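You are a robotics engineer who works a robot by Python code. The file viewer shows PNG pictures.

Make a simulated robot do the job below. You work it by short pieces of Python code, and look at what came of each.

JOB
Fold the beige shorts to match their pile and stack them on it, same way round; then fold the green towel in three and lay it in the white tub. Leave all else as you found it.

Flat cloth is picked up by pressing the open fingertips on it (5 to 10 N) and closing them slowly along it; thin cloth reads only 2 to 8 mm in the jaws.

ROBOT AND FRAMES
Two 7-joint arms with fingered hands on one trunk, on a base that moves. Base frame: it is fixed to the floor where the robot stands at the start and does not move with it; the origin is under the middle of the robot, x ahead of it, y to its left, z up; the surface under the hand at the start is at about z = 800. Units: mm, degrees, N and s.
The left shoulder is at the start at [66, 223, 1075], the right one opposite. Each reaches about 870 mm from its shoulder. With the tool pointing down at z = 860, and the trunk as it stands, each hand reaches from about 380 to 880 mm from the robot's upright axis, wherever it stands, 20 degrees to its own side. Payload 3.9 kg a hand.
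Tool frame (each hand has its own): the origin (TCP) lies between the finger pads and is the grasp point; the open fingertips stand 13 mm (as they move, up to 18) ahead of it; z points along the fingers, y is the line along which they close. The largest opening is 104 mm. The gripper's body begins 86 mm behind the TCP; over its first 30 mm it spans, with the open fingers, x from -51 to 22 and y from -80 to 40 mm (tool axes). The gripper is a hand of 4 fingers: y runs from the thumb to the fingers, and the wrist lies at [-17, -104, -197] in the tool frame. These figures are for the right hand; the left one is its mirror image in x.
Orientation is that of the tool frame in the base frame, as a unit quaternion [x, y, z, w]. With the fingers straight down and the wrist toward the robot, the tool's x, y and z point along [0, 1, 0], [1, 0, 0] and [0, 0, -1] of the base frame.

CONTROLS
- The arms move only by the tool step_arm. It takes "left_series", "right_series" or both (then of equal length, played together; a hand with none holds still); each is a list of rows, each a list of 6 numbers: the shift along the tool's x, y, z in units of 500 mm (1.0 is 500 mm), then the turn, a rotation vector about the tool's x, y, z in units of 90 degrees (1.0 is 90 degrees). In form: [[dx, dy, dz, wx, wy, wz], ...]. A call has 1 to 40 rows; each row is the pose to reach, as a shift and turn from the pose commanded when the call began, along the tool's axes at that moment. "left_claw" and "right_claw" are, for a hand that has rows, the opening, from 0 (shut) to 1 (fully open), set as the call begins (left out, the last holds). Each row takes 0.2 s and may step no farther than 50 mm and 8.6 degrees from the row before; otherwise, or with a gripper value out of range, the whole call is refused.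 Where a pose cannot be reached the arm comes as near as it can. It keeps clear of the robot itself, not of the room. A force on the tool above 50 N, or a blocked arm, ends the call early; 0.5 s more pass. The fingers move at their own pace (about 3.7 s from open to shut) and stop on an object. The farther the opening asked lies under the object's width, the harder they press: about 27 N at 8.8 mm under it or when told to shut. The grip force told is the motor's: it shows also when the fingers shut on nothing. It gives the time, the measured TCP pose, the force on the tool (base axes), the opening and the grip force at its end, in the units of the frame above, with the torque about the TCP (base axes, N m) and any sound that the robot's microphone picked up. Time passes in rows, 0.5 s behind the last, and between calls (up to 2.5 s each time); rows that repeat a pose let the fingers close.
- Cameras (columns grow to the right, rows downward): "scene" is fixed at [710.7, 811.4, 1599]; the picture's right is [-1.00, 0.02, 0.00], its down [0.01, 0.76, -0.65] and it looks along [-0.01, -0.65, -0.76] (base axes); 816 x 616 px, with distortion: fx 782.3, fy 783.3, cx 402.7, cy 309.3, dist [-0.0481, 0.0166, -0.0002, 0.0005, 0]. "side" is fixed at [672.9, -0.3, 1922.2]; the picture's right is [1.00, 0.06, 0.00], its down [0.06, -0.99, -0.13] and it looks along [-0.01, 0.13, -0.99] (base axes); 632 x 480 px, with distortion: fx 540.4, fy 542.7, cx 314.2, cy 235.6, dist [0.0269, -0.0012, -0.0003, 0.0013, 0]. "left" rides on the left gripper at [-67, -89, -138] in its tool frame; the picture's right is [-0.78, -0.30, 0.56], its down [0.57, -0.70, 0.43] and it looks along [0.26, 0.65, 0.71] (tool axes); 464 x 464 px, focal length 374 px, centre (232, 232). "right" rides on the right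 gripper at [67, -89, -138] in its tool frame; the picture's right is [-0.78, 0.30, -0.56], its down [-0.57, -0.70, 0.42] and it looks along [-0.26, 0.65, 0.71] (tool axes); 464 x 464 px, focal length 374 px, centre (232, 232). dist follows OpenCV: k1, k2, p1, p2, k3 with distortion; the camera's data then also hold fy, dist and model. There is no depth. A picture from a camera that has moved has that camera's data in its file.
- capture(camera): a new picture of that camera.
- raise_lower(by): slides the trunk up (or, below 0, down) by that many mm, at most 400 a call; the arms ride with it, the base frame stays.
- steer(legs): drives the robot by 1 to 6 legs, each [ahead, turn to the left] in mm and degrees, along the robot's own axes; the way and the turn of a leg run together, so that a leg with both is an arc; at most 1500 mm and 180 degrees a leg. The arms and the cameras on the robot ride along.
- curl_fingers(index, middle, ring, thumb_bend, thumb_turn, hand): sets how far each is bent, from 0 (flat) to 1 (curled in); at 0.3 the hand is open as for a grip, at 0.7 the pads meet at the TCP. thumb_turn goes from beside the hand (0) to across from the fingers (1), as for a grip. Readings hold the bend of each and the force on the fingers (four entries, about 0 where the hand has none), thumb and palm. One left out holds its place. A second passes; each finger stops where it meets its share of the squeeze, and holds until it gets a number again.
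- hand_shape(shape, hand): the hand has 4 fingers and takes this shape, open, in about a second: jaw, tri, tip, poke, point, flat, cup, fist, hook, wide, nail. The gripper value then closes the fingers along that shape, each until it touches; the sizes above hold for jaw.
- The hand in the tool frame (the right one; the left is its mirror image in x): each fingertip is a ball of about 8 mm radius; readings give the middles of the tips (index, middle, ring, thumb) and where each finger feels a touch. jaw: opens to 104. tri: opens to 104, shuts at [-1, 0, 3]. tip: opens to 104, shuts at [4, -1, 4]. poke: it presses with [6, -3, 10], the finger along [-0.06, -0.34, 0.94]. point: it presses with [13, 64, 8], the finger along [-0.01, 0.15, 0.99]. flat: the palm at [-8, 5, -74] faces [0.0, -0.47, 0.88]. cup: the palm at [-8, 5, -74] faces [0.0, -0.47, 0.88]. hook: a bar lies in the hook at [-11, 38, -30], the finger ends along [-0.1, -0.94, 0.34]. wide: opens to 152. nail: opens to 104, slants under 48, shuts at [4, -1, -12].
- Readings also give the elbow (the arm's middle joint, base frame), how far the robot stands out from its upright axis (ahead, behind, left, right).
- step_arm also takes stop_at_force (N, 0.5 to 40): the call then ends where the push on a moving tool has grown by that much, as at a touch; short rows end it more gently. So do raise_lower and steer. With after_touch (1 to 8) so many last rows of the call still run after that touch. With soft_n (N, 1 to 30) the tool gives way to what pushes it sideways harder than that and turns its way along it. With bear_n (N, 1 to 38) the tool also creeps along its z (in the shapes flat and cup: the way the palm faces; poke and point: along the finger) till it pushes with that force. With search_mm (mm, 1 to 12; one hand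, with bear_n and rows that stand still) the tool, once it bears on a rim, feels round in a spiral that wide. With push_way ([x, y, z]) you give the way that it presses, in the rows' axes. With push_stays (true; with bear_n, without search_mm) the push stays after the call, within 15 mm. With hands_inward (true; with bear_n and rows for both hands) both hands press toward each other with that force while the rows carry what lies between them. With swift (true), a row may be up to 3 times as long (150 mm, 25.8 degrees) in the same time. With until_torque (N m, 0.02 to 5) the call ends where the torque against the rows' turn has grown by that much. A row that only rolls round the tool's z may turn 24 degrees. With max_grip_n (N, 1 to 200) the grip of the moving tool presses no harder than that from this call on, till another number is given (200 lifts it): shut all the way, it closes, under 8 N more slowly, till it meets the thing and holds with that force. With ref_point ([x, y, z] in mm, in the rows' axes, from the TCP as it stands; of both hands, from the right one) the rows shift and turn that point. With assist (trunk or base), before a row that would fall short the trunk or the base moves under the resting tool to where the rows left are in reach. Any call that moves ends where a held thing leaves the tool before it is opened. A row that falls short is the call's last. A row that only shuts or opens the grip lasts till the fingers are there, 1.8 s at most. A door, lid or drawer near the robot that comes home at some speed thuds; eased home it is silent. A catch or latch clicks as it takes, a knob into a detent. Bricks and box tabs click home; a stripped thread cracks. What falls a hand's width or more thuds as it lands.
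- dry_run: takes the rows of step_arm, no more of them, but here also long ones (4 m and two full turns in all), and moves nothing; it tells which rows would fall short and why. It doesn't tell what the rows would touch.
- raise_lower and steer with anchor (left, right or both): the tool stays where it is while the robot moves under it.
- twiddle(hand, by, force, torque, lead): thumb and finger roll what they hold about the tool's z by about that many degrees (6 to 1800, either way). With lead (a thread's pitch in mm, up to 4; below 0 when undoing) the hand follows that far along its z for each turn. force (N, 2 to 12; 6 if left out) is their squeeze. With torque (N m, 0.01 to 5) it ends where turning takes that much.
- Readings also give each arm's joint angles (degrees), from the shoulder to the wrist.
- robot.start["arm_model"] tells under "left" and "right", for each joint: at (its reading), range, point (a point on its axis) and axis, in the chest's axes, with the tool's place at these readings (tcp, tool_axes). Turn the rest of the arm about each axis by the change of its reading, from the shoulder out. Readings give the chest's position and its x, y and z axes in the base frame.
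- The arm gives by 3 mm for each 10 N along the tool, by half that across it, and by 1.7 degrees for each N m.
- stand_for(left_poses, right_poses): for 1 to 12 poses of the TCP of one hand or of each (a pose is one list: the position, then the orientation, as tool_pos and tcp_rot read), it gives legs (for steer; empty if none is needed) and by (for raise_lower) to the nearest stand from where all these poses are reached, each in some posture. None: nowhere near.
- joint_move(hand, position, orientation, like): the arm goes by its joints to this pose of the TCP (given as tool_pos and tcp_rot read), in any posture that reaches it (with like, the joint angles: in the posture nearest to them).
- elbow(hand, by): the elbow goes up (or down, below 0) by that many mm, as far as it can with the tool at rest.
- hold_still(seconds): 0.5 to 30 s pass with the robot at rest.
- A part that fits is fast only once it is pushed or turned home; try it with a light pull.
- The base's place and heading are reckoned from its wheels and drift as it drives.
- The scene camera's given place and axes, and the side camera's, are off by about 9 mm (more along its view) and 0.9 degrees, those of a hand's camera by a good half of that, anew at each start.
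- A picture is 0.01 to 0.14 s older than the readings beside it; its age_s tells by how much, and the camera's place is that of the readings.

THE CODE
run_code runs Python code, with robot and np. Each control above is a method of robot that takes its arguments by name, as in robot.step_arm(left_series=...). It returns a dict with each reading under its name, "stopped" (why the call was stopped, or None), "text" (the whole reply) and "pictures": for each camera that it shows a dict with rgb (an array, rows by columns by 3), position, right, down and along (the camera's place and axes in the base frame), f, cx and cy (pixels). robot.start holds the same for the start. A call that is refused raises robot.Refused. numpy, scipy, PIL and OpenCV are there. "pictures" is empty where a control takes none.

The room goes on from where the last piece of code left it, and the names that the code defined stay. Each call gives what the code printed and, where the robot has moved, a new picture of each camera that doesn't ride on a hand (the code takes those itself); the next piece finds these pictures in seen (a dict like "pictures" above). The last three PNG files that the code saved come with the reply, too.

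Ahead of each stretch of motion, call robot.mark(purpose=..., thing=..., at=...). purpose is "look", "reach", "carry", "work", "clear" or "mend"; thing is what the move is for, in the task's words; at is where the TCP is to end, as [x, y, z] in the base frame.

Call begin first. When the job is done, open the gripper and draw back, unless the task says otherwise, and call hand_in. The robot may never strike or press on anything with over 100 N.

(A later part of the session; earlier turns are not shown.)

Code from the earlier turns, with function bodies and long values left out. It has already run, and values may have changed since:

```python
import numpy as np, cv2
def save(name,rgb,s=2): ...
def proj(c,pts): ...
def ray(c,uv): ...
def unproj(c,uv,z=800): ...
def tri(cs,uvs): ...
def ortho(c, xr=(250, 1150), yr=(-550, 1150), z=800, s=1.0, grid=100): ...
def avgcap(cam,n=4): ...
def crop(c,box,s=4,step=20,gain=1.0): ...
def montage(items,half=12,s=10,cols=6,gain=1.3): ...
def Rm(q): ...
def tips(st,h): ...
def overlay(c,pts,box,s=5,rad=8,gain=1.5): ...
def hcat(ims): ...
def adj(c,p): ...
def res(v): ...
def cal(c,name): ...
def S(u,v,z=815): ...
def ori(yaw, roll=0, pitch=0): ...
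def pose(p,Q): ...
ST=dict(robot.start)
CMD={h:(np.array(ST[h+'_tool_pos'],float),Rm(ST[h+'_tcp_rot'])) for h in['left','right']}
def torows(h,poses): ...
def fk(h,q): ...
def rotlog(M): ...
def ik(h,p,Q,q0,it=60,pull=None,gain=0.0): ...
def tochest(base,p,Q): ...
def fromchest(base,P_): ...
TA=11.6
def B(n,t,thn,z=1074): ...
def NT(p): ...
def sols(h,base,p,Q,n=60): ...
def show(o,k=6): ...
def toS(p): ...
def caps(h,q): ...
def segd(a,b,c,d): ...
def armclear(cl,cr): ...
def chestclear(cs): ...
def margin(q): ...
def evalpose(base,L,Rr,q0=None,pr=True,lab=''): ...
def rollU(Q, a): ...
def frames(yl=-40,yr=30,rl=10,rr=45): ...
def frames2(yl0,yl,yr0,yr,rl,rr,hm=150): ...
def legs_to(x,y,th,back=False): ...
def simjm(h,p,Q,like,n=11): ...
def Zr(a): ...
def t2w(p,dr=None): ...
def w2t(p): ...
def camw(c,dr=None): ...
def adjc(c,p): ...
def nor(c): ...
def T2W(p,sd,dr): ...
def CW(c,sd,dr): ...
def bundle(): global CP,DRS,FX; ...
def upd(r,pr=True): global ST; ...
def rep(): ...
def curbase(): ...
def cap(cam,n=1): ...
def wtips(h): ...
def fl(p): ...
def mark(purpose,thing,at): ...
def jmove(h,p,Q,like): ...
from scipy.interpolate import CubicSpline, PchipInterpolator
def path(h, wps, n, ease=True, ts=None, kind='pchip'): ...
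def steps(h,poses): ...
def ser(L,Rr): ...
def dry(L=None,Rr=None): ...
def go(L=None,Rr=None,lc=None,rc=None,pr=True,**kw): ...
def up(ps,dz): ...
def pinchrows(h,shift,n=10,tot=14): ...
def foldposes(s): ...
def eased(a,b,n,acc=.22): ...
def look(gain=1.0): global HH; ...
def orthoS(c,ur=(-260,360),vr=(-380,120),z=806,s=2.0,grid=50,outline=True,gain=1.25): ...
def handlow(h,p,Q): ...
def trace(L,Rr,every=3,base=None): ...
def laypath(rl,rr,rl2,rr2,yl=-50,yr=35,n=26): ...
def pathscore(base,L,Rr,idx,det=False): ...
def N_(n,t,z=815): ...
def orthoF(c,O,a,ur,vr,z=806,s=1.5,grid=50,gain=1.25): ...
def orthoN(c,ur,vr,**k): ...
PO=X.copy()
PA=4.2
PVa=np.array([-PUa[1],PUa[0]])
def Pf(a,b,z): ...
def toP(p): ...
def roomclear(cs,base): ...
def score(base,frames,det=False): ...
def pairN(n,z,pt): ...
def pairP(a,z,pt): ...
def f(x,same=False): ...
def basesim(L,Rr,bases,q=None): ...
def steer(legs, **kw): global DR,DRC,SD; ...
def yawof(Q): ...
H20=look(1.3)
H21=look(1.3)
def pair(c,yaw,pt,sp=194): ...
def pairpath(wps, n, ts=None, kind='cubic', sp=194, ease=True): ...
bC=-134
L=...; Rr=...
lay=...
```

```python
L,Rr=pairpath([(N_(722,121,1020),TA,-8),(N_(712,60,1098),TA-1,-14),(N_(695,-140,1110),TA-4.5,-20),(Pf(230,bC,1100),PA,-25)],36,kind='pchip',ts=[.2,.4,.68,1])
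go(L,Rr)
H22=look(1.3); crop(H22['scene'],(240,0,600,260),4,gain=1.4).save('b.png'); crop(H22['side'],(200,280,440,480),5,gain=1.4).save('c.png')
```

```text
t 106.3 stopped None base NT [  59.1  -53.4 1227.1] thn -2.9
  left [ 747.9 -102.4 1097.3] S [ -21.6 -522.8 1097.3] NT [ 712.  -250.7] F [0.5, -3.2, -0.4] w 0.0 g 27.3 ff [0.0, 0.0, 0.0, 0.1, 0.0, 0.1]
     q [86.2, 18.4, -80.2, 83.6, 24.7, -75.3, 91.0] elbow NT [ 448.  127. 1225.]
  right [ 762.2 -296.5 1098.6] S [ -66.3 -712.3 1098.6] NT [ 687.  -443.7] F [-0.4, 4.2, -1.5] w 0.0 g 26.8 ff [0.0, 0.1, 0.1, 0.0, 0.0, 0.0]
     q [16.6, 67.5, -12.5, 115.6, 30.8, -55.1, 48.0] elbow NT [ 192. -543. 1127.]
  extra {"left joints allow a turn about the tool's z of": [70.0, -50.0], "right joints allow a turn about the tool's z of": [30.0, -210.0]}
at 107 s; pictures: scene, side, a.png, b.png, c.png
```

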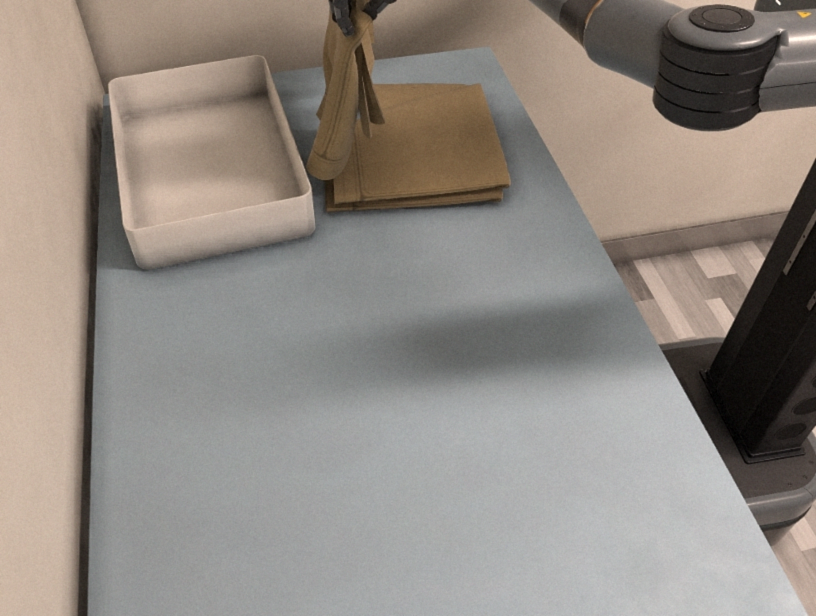

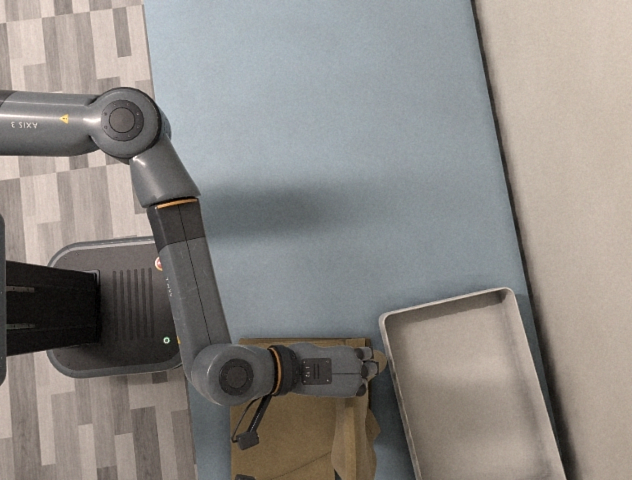

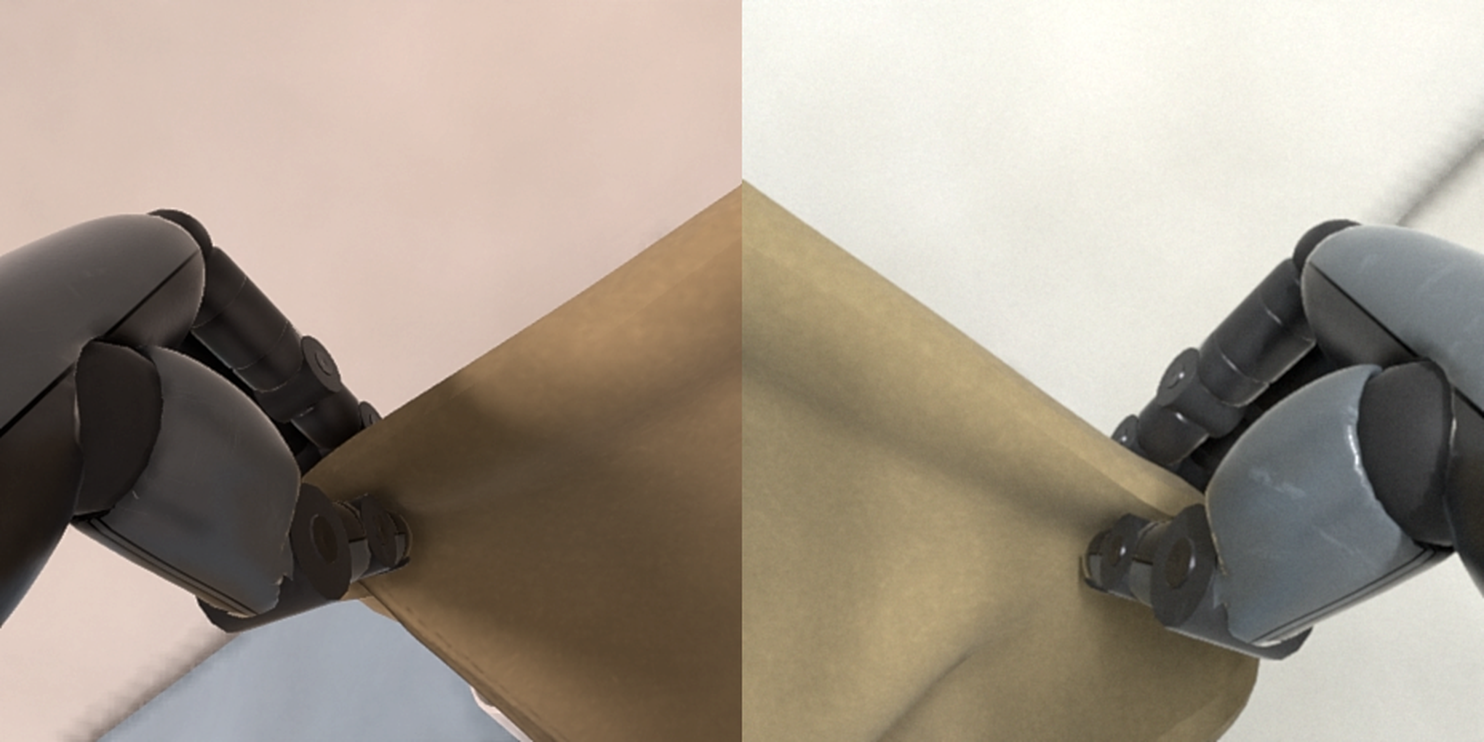

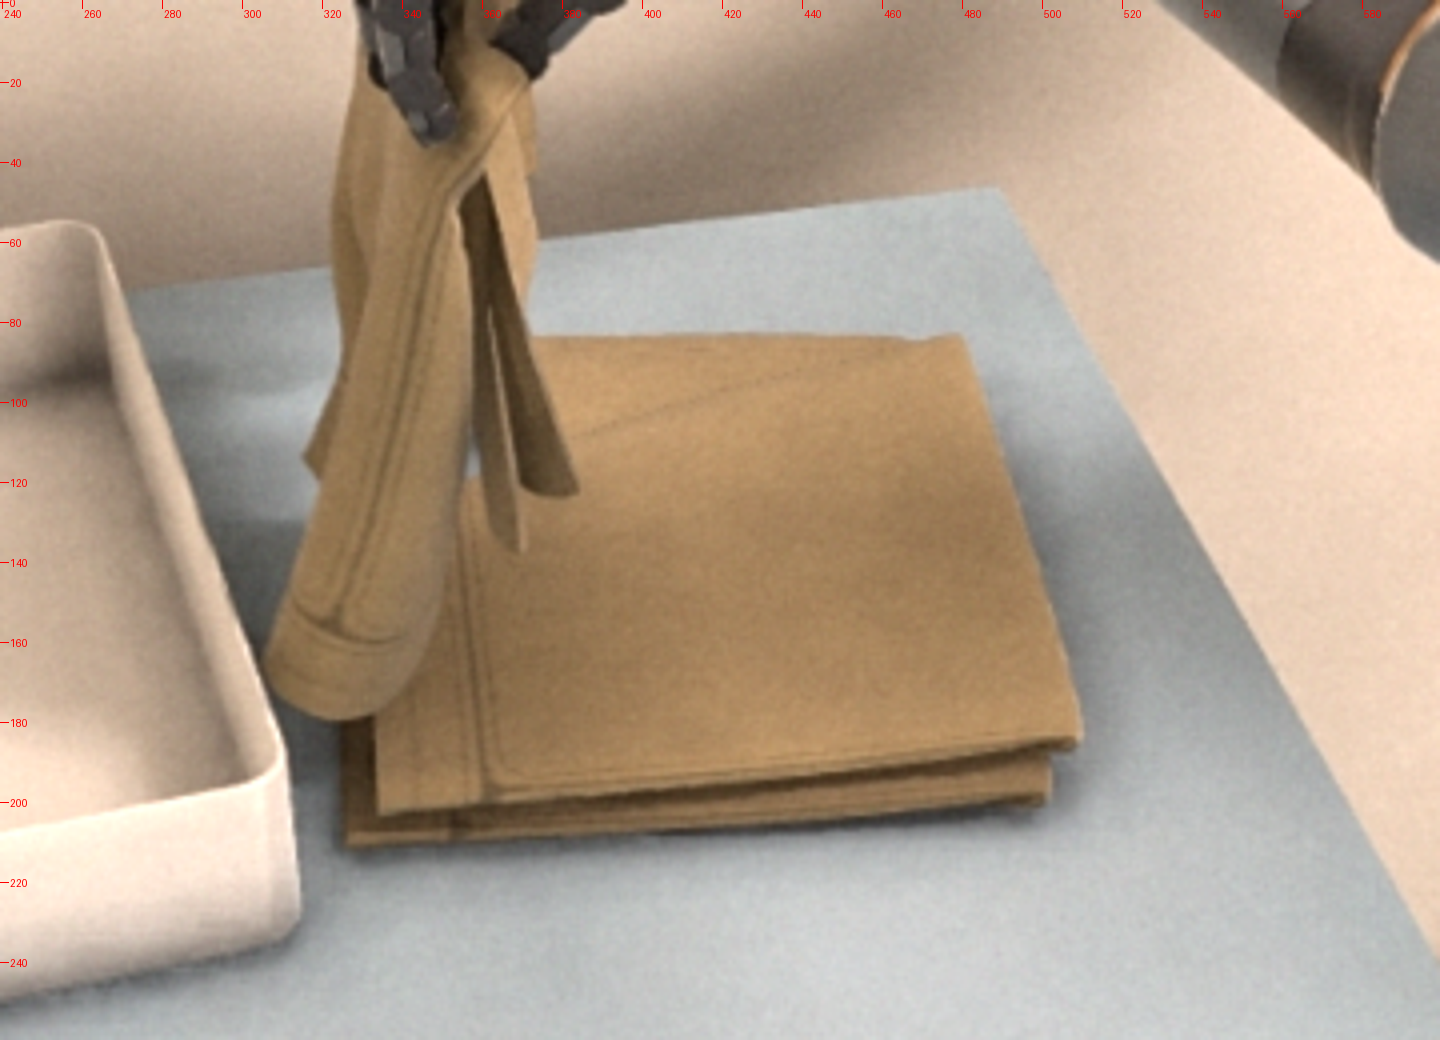

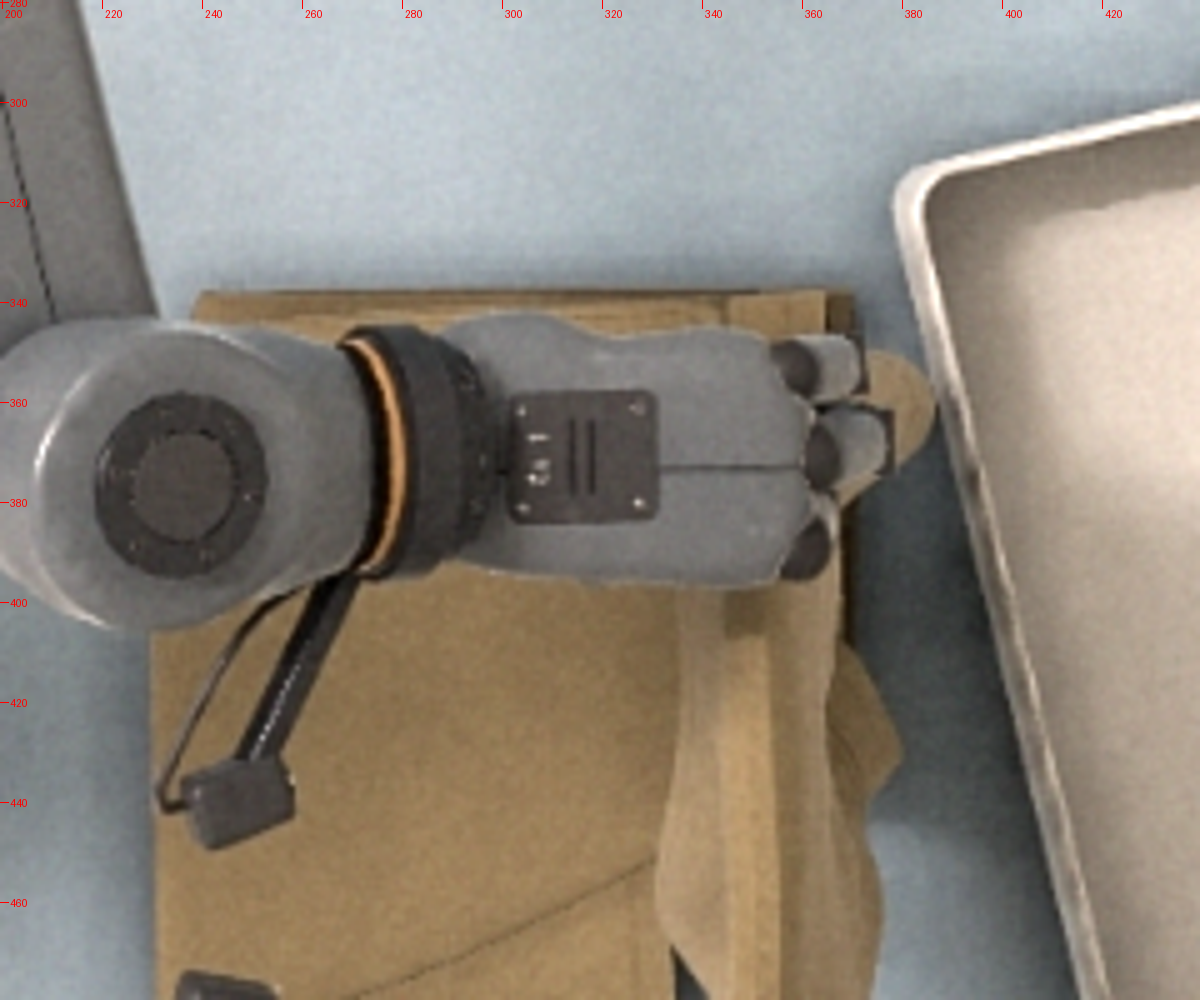

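```python
def onplane_b(c,uv,b):
    d=ray(c,uv); p=np.asarray(c['position']); pb=(p[:2]-PO[:2])@PVa; t=(b-pb)/(d[:,:2]@PVa); return toP(p+d*t[:,None])
print(onplane_b(H22['scene'],[(370,137),(383,122),(325,179),(306,165),(346,160),(346,32)],-15))
print('tube',toP(tri([H22['scene'],H22['side']],[(306,165),(386.5,360)])[0]),'corner',toP(tri([H22['scene'],H22['side']],[(315.5,114),(380,430)])[0]))
print('rim',toP(unproj(H22['side'],[(385,340),(401,410),(418,475)],880)))
L,Rr=pairpath([(Pf(275,bC,1130),PA,-30,193),(Pf(328,bC,1124),PA,-35,193),(Pf(326,bC,1078),PA,-35,193),(Pf(288,bC,1046),PA,-36,193),(Pf(262,bC,1016),PA,-37,193)],26,kind='pchip')
trace(L,Rr,5); dry(L,Rr)
```

```text
[[ 207.   -15.   925.8]
 [ 188.5  -15.   949.9]
 [ 274.6  -15.   854.9]
 [ 300.   -15.   882.8]
 [ 242.4  -15.   887.7]
 [ 233.3  -15.  1088.1]]
tube [301.2 -40.6 862.2] corner [ 284.5 -170.   859.5]
rim [[ 297.3   -1.6  880. ]
 [ 322.7 -130.2  880. ]
 [ 349.2 -245.4  880. ]]
0  | l e0 m39 [ 85  18 -78  83  23 -76  89] ch82 tb331 wl389 low275 ez1217 | r e0 m28 [ 17  66 -12 116  30 -56  47] ch170 tb314 wl120 low275 ez1123 aa13
5  | l e0 m37 [ 81  14 -71  76  16 -74  82] ch76 tb346 wl385 low301 ez1198 | r e0 m33 [ 23  61 -12 111  28 -57  43] ch161 tb298 wl135 low301 ez1109 aa11
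10  | l e0 m29 [ 81   6 -70  57   8 -61  82] ch65 tb322 wl378 low300 ez1190 | r e0 m47 [ 30  53 -16  97  21 -48  39] ch145 tb266 wl165 low300 ez1093 aa11
15  | l e0 m27 [ 76   4 -70  53   1 -58  85] ch60 tb270 wl378 low249 ez1161 | r e0 m50 [ 26  47 -15  94  15 -42  39] ch137 tb244 wl179 low249 ez1065 aa11
20  | l e0 m30 [ 67   7 -71  65  -9 -64  89] ch60 tb226 wl384 low210 ez1121 | r e0 m41 [ 14  43 -10 103   7 -40  39] ch131 tb215 wl189 low210 ez1026 aa11
25  | l e0 m29 [ 63   6 -71  68 -14 -66  90] ch57 tb203 wl386 low190 ez1101 | r e0 m39 [  9  37  -7 105   4 -39  36] ch122 tb196 wl208 low190 ez1004 aa11
every row is in reach
at 107 s; pictures: scene, side
```

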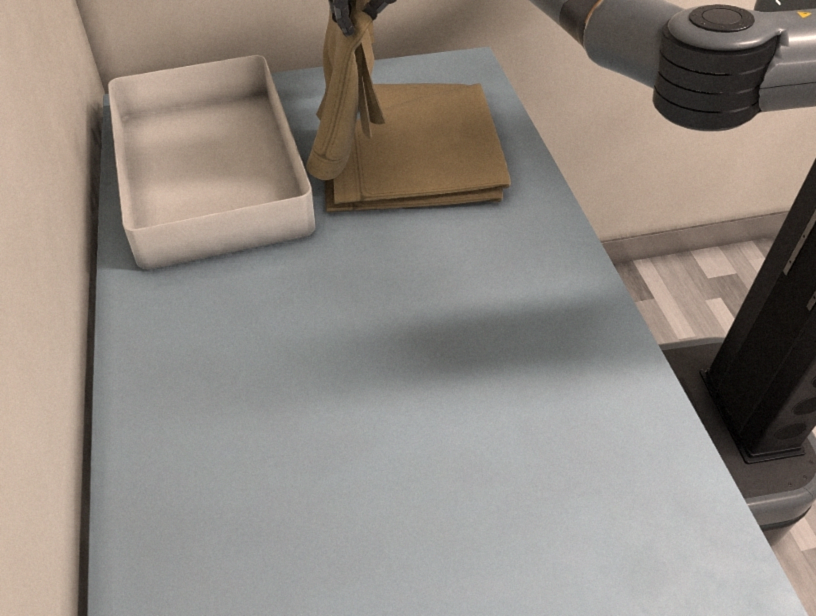

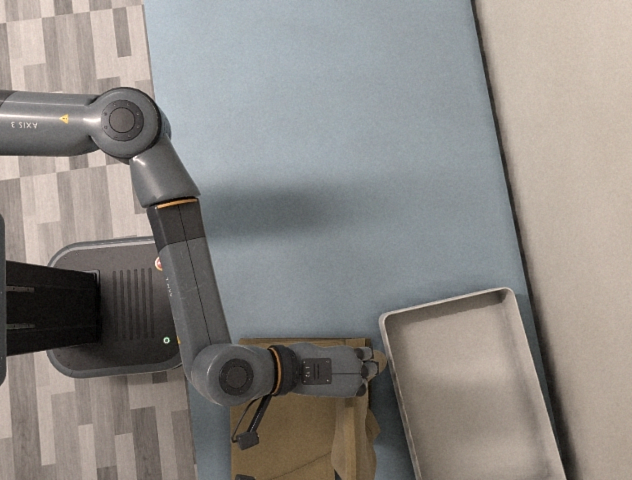

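```python
L,Rr=pairpath([(Pf(236,bC,1130),PA,-27,193),(Pf(285,bC,1138),PA,-32,193),(Pf(327,bC,1128),PA,-35,193),(Pf(326,bC,1084),PA,-35,193),(Pf(303,bC,1052),PA,-36,193),(Pf(285,bC,1016),PA,-37,193)],28,kind='pchip')
if dry(L,Rr):
    go(L,Rr)
    H23=look(1.3); crop(H23['scene'],(200,0,560,260),4,gain=1.4).save('b.png'); crop(H23['side'],(220,280,460,480),5,gain=1.4).save('c.png')
```

```text
every row is in reach
t 113.4 stopped None base NT [  59.   -53.5 1226.9] thn -2.9
  left [ 802.7  -98.7 1016.1] S [  31.8 -535.8 1016.1] NT [ 766.4 -258.1] F [0.7, -2.4, -0.2] w 0.0 g 27.0 ff [0.0, 0.0, 0.1, 0.1, 0.1, 0.0]
     q [79.2, 10.4, -90.6, 64.6, 3.5, -62.5, 104.7] elbow NT [ 436.  101. 1173.]
  right [ 817.3 -292.3 1015.3] S [ -12.4 -724.8 1015.3] NT [ 741.9 -450.7] F [-0.2, 3.7, -1.2] w 0.0 g 27.3 ff [0.0, 0.1, 0.0, 0.1, 0.1, 0.1]
     q [14.3, 49.1, -17.2, 98.7, 0.9, -34.2, 52.6] elbow NT [ 201. -492. 1046.]
  extra {"left joints allow a turn about the tool's z of": [110.0, -40.0], "right joints allow a turn about the tool's z of": [30.0, -40.0]}
at 115 s; pictures: scene, side, a.png, b.png, c.png
```

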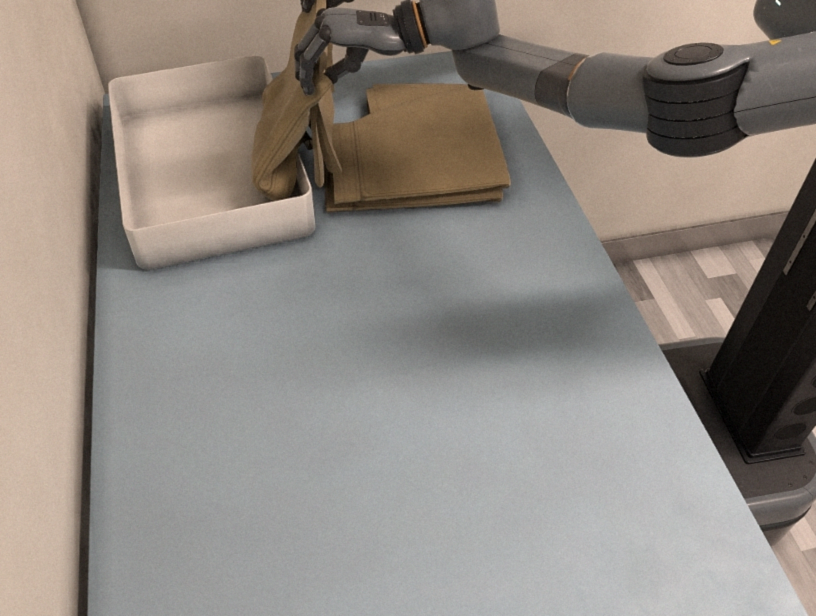

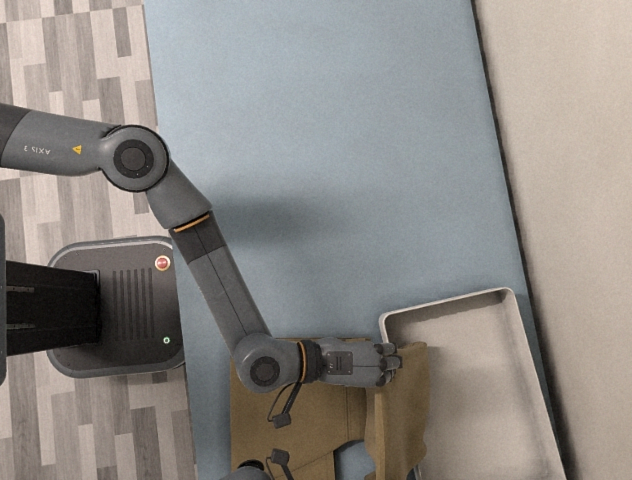

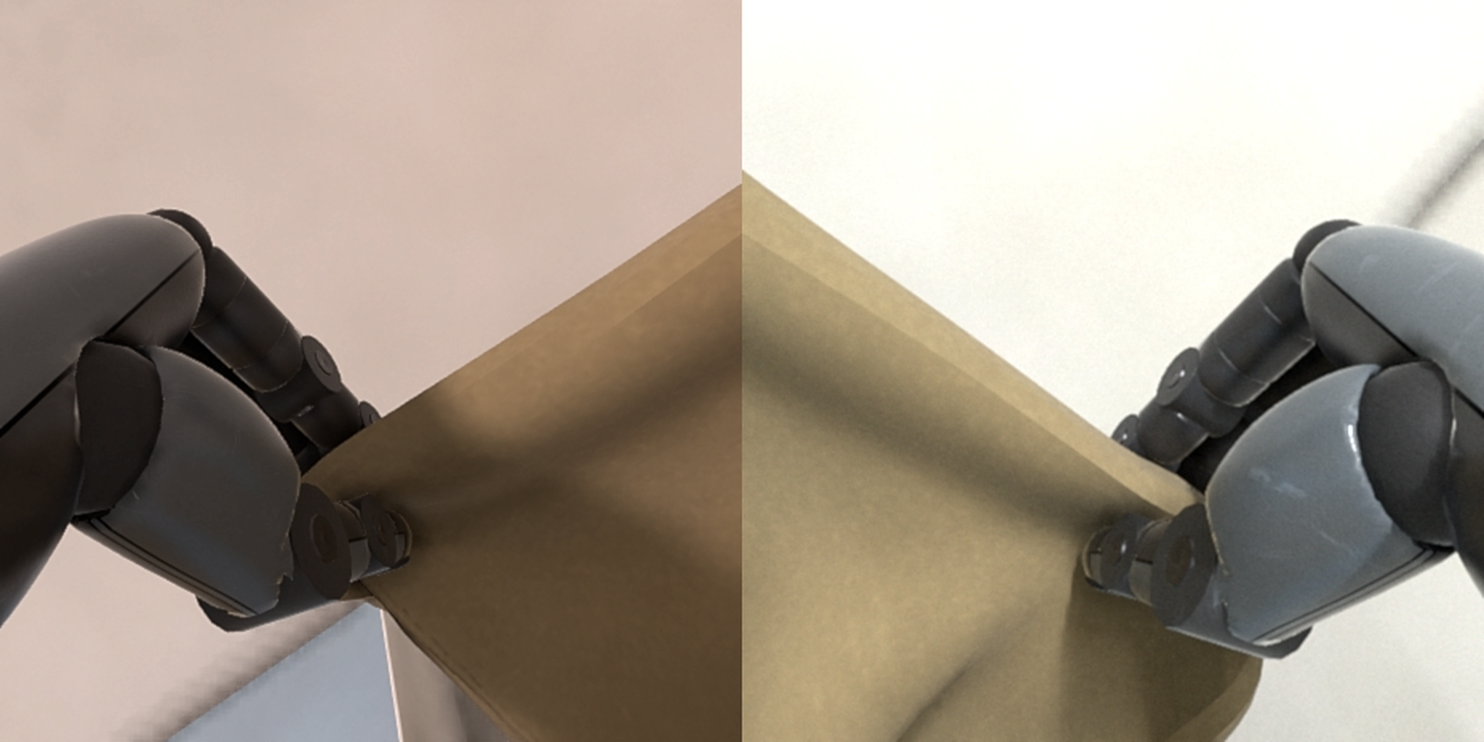

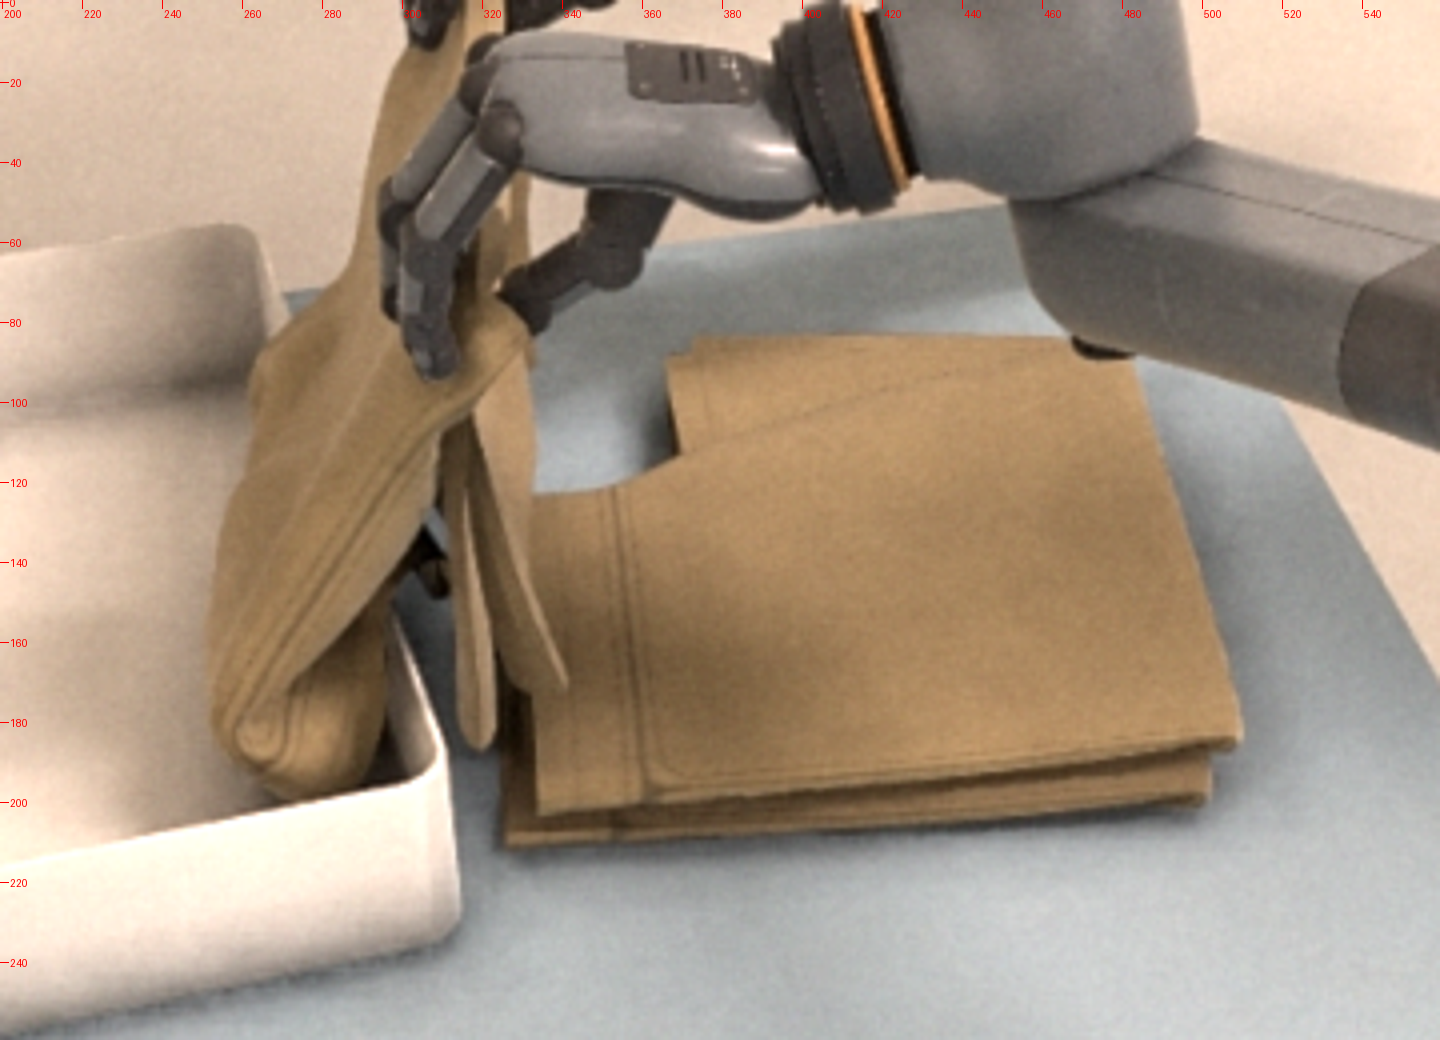

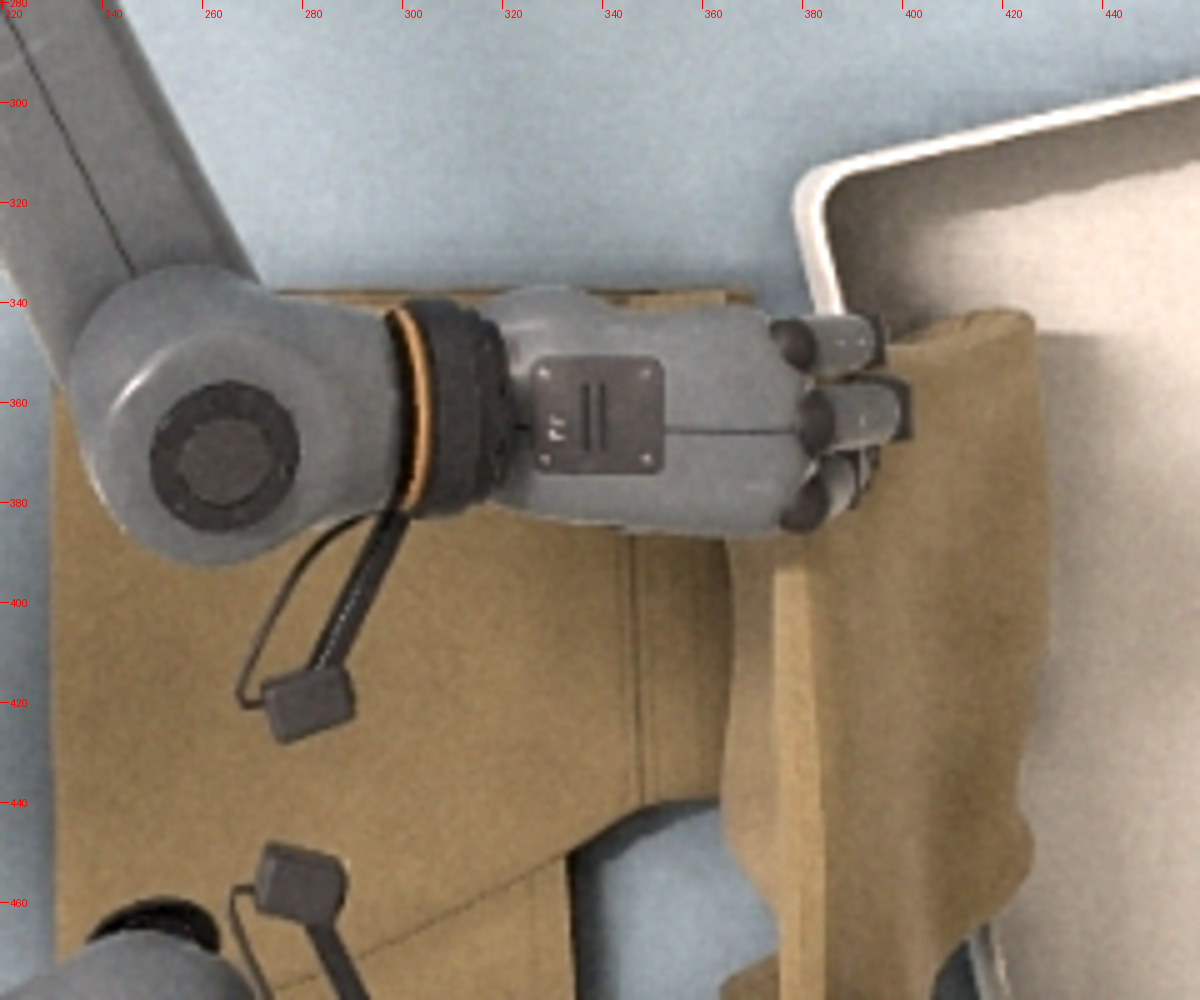

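```python
cz=cap('scene',8); crop(cz,(240,60,380,215),8,gain=1.9).save('a.png')
print(onplane_b(cz,[(319,187),(341,171),(330,173)],-30)); print(onplane_b(cz,[(310,148),(305,135)],-180))
```

```text
[[284.9 -30.  827.7]
 [250.5 -30.  855.8]
 [266.9 -30.  853.3]]
[[ 298.9 -180.   785.7]
 [ 305.  -180.   812.6]]
at 115 s; pictures: a.png
```

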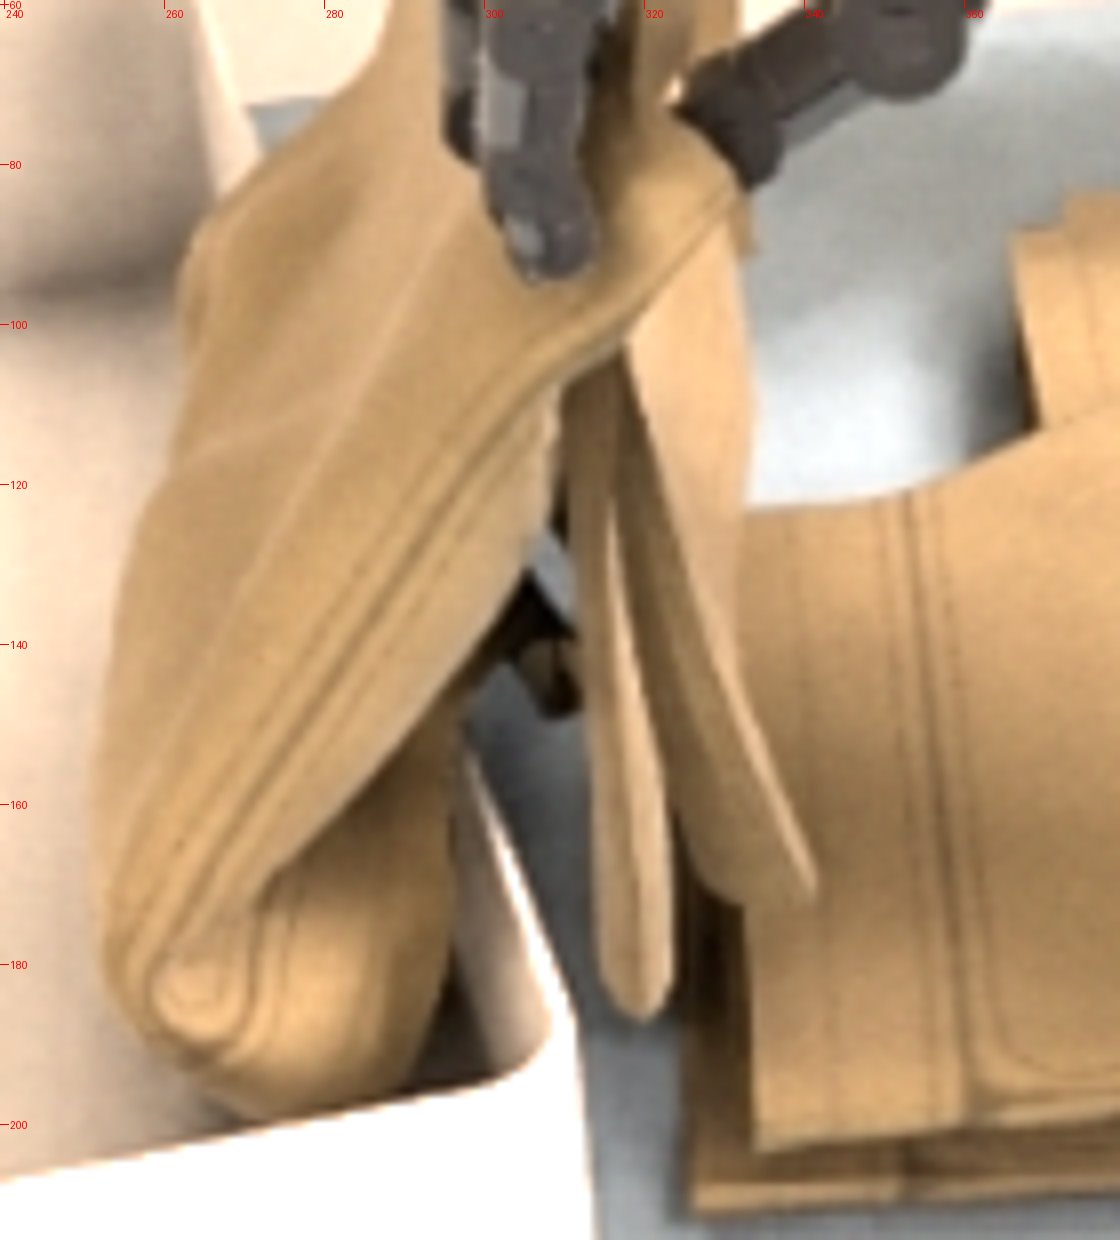

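```python
L,Rr=pairpath([(Pf(266,bC,999),PA,-38,192.5),(Pf(222,bC,977),PA,-40,192.5),(Pf(135,bC,932),PA,-44,192.5)],16,kind='pchip')
if dry(L,Rr):
    go(L,Rr)
    H24=look(1.3); crop(H24['scene'],(200,0,560,260),4,gain=1.6).save('b.png'); crop(H24['side'],(220,280,460,480),5,gain=1.4).save('c.png')
```

```text
every row is in reach
t 118.3 stopped None base NT [  58.8  -53.4 1227.6] thn -2.9
  left [ 653.5 -109.4  932.2] S [-113.7 -501.1  932.2] NT [ 618.2 -238.5] F [0.6, -2.2, 0.0] w 0.0 g 26.7 ff [0.0, 0.1, 0.0, 0.0, 0.0, 0.1]
     q [67.8, 12.5, -101.5, 85.7, -14.8, -86.6, 117.5] elbow NT [ 420.  131. 1116.]
  right [ 667.  -302.6  932.7] S [-158.9 -689.5  932.7] NT [ 592.5 -430.5] F [0.2, 2.9, -1.1] w 0.0 g 26.8 ff [0.1, 0.0, 0.0, 0.0, 0.0, 0.0]
     q [-19.5, 27.6, -4.5, 113.2, -29.1, -15.9, 55.5] elbow NT [  36. -406.  978.]
  extra {"left joints allow a turn about the tool's z of": [170.0, -60.0], "right joints allow a turn about the tool's z of": [30.0, -290.0]}
at 119 s; pictures: scene, side, a.png, b.png, c.png
```

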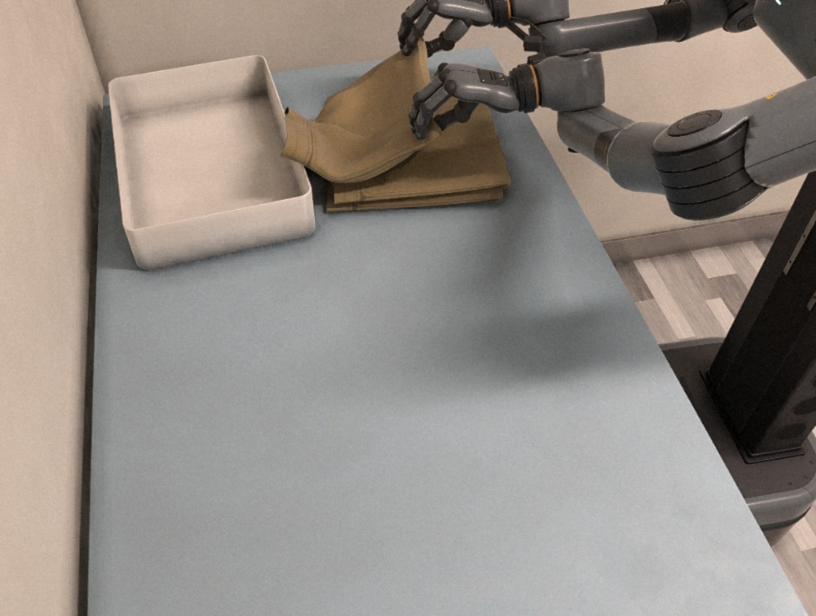

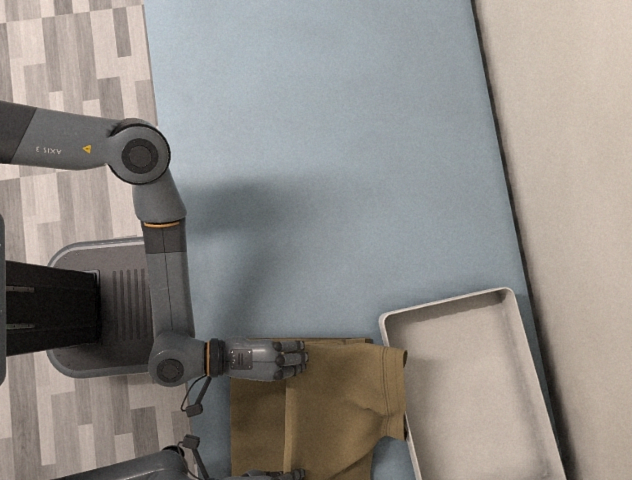

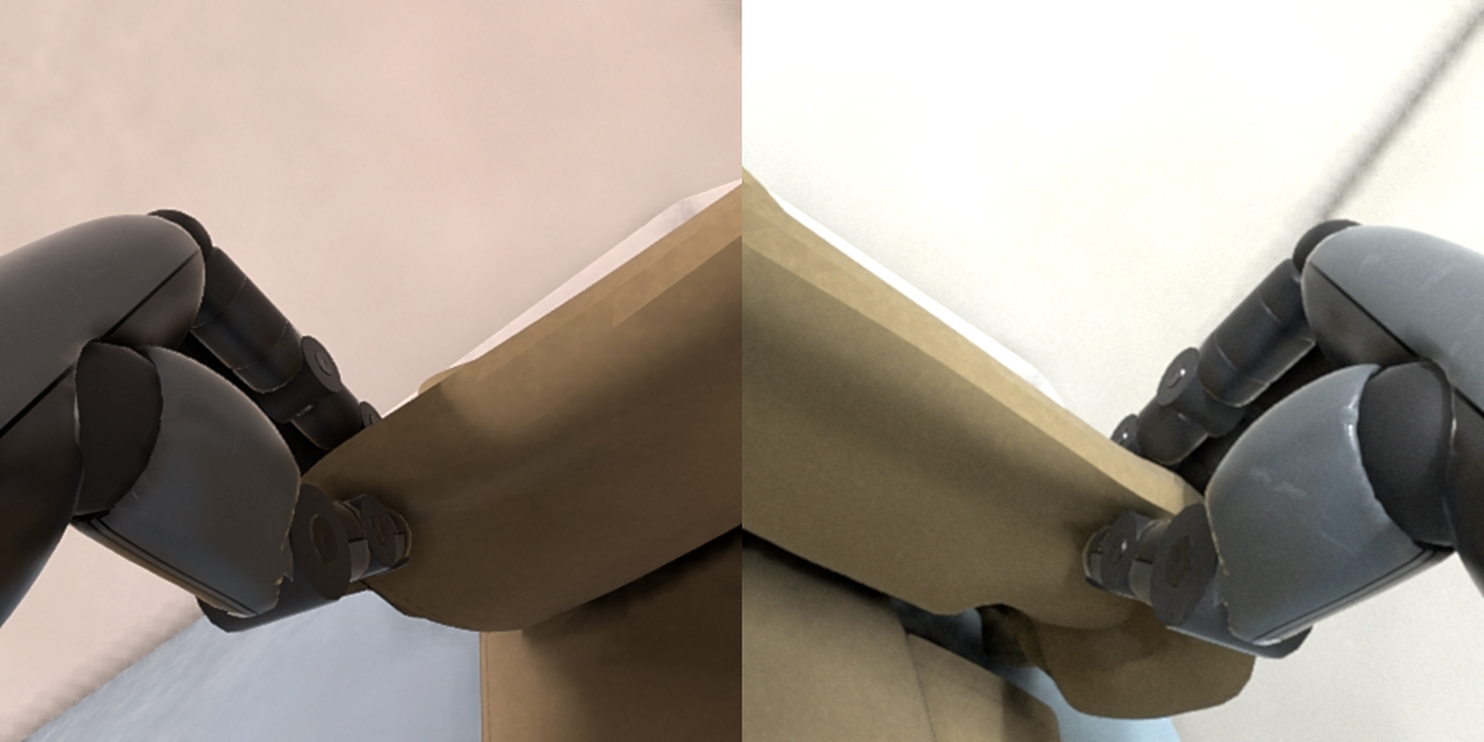

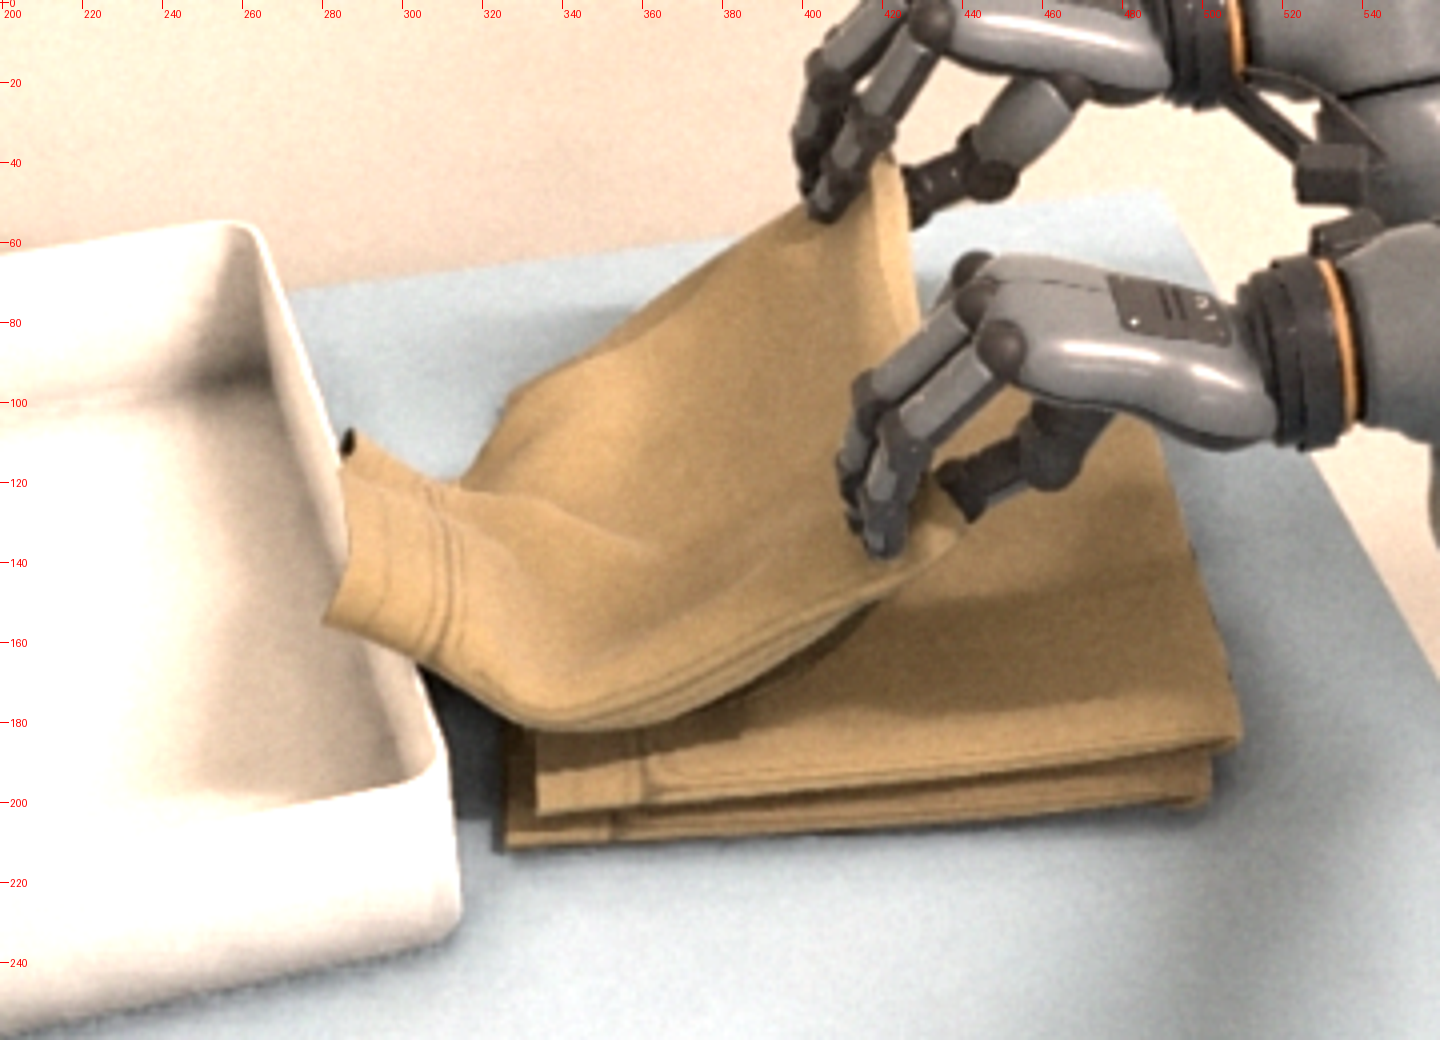

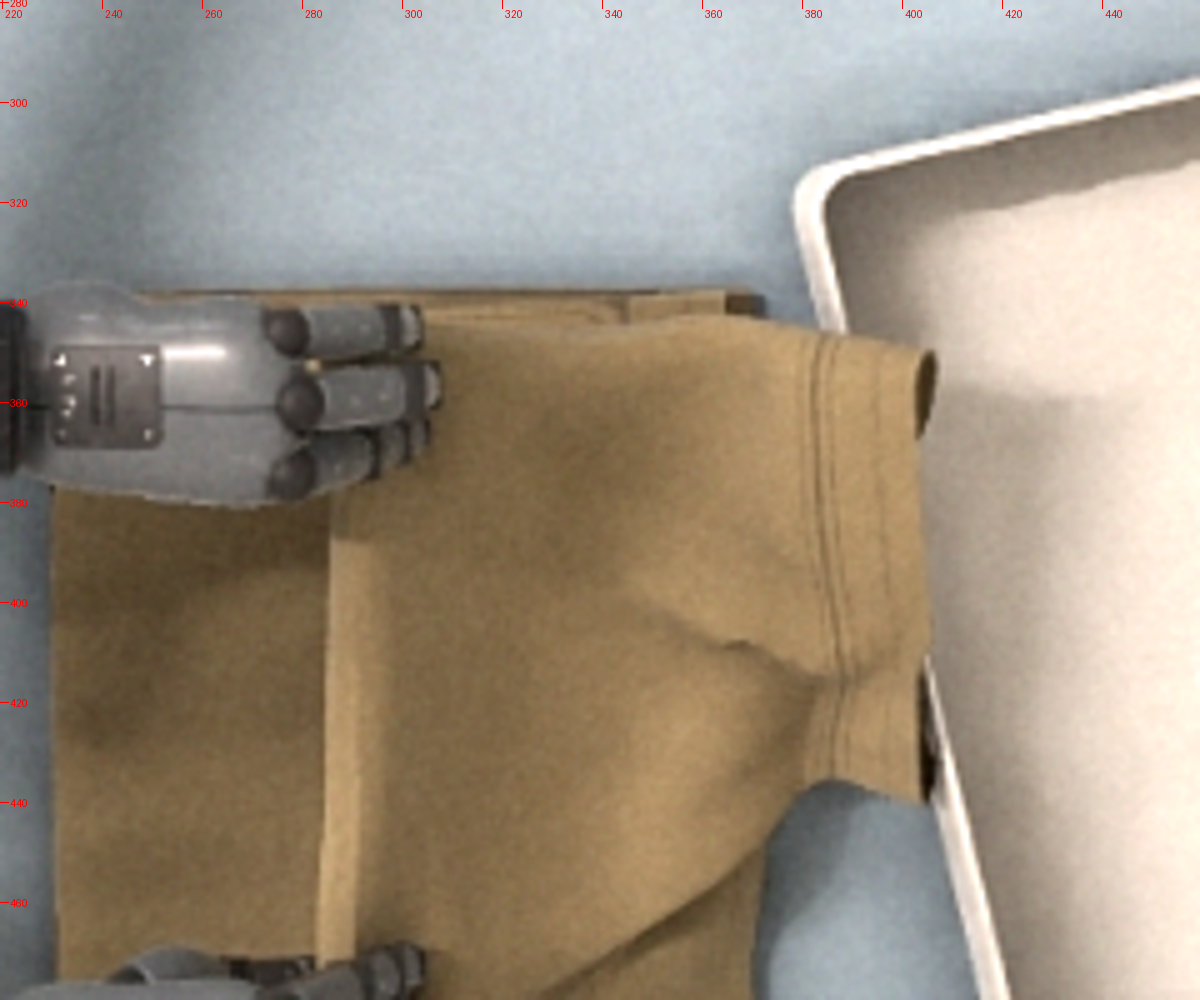

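```python
bC=-130
L,Rr=pairpath([(Pf(84,bC,896),PA,-47,192.5),(Pf(42,bC,861),PA,-50,192.5)],13,kind='pchip')
trace(L,Rr,4)
if dry(L,Rr):
    go(L,Rr)
    H25=look(1.5); crop(H25['scene'],(260,0,620,260),4,gain=1.6).save('b.png')
    hcat([orthoF(H25['scene'],PO,PA,(-80,380),(-380,80),z=838,s=1.6),orthoF(H25['side'],PO,PA,(-80,380),(-380,80),z=838,s=1.6)]).save('c.png')
```

```text
0  | l e0 m29 [  66   13 -100   86  -17  -86  116] ch69 tb98 wl405 low104 ez1108 | r e0 m30 [-20  25  -4 114 -27 -16  51] ch94 tb105 wl239 low104 ez973 aa12
4  | l e0 m27 [ 57  12 -98  85 -27 -88 114] ch60 tb67 wl411 low81 ez1067 | r e0 m28 [-26  14  -2 116 -19  -9  32] ch63 tb94 wl244 low81 ez963 aa11
8  | l e0 m24 [  50   10 -100   84  -36  -91  115] ch50 tb42 wl417 low52 ez1036 | r e0 m27 [-32   7  -2 117  -8   0  16] ch43 tb82 wl250 low52 ez970 aa10
12  | l e0 m23 [  45    9 -101   81  -42  -92  116] ch43 tb38 wl419 low33 ez1019 | r e0 m27 [-36   7  -3 117   2   5   5] ch39 tb64 wl252 low33 ez980 aa10
every row is in reach
t 121.5 stopped None base NT [  59.   -53.3 1227.3] thn -2.9
  left [ 560.6 -112.6  860.3] S [-203.2 -476.2  860.3] NT [ 526.5 -223. ] F [1.1, -1.2, 1.0] w 0.0 g 27.1 ff [0.1, 0.1, 0.1, 0.1, 0.0, 0.1]
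     q [57.8, 6.9, -112.8, 83.1, -26.9, -98.6, 124.9] elbow NT [ 385.  122. 1061.]
  right [ 574.1 -304.8  860.8] S [-248.2 -663.6  860.8] NT [ 501.1 -414. ] F [0.9, 3.3, -0.7] w 0.0 g 27.2 ff [0.0, 0.0, 0.0, 0.0, 0.1, 0.0]
     q [-34.3, -0.1, 3.3, 109.5, -38.9, 13.2, 42.0] elbow NT [ -25. -263.  972.]
  extra {"left joints allow a turn about the tool's z of": [130.0, -60.0], "right joints allow a turn about the tool's z of": [0.0, -250.0]}
at 122 s; pictures: scene, side, a.png, b.png, c.png
```

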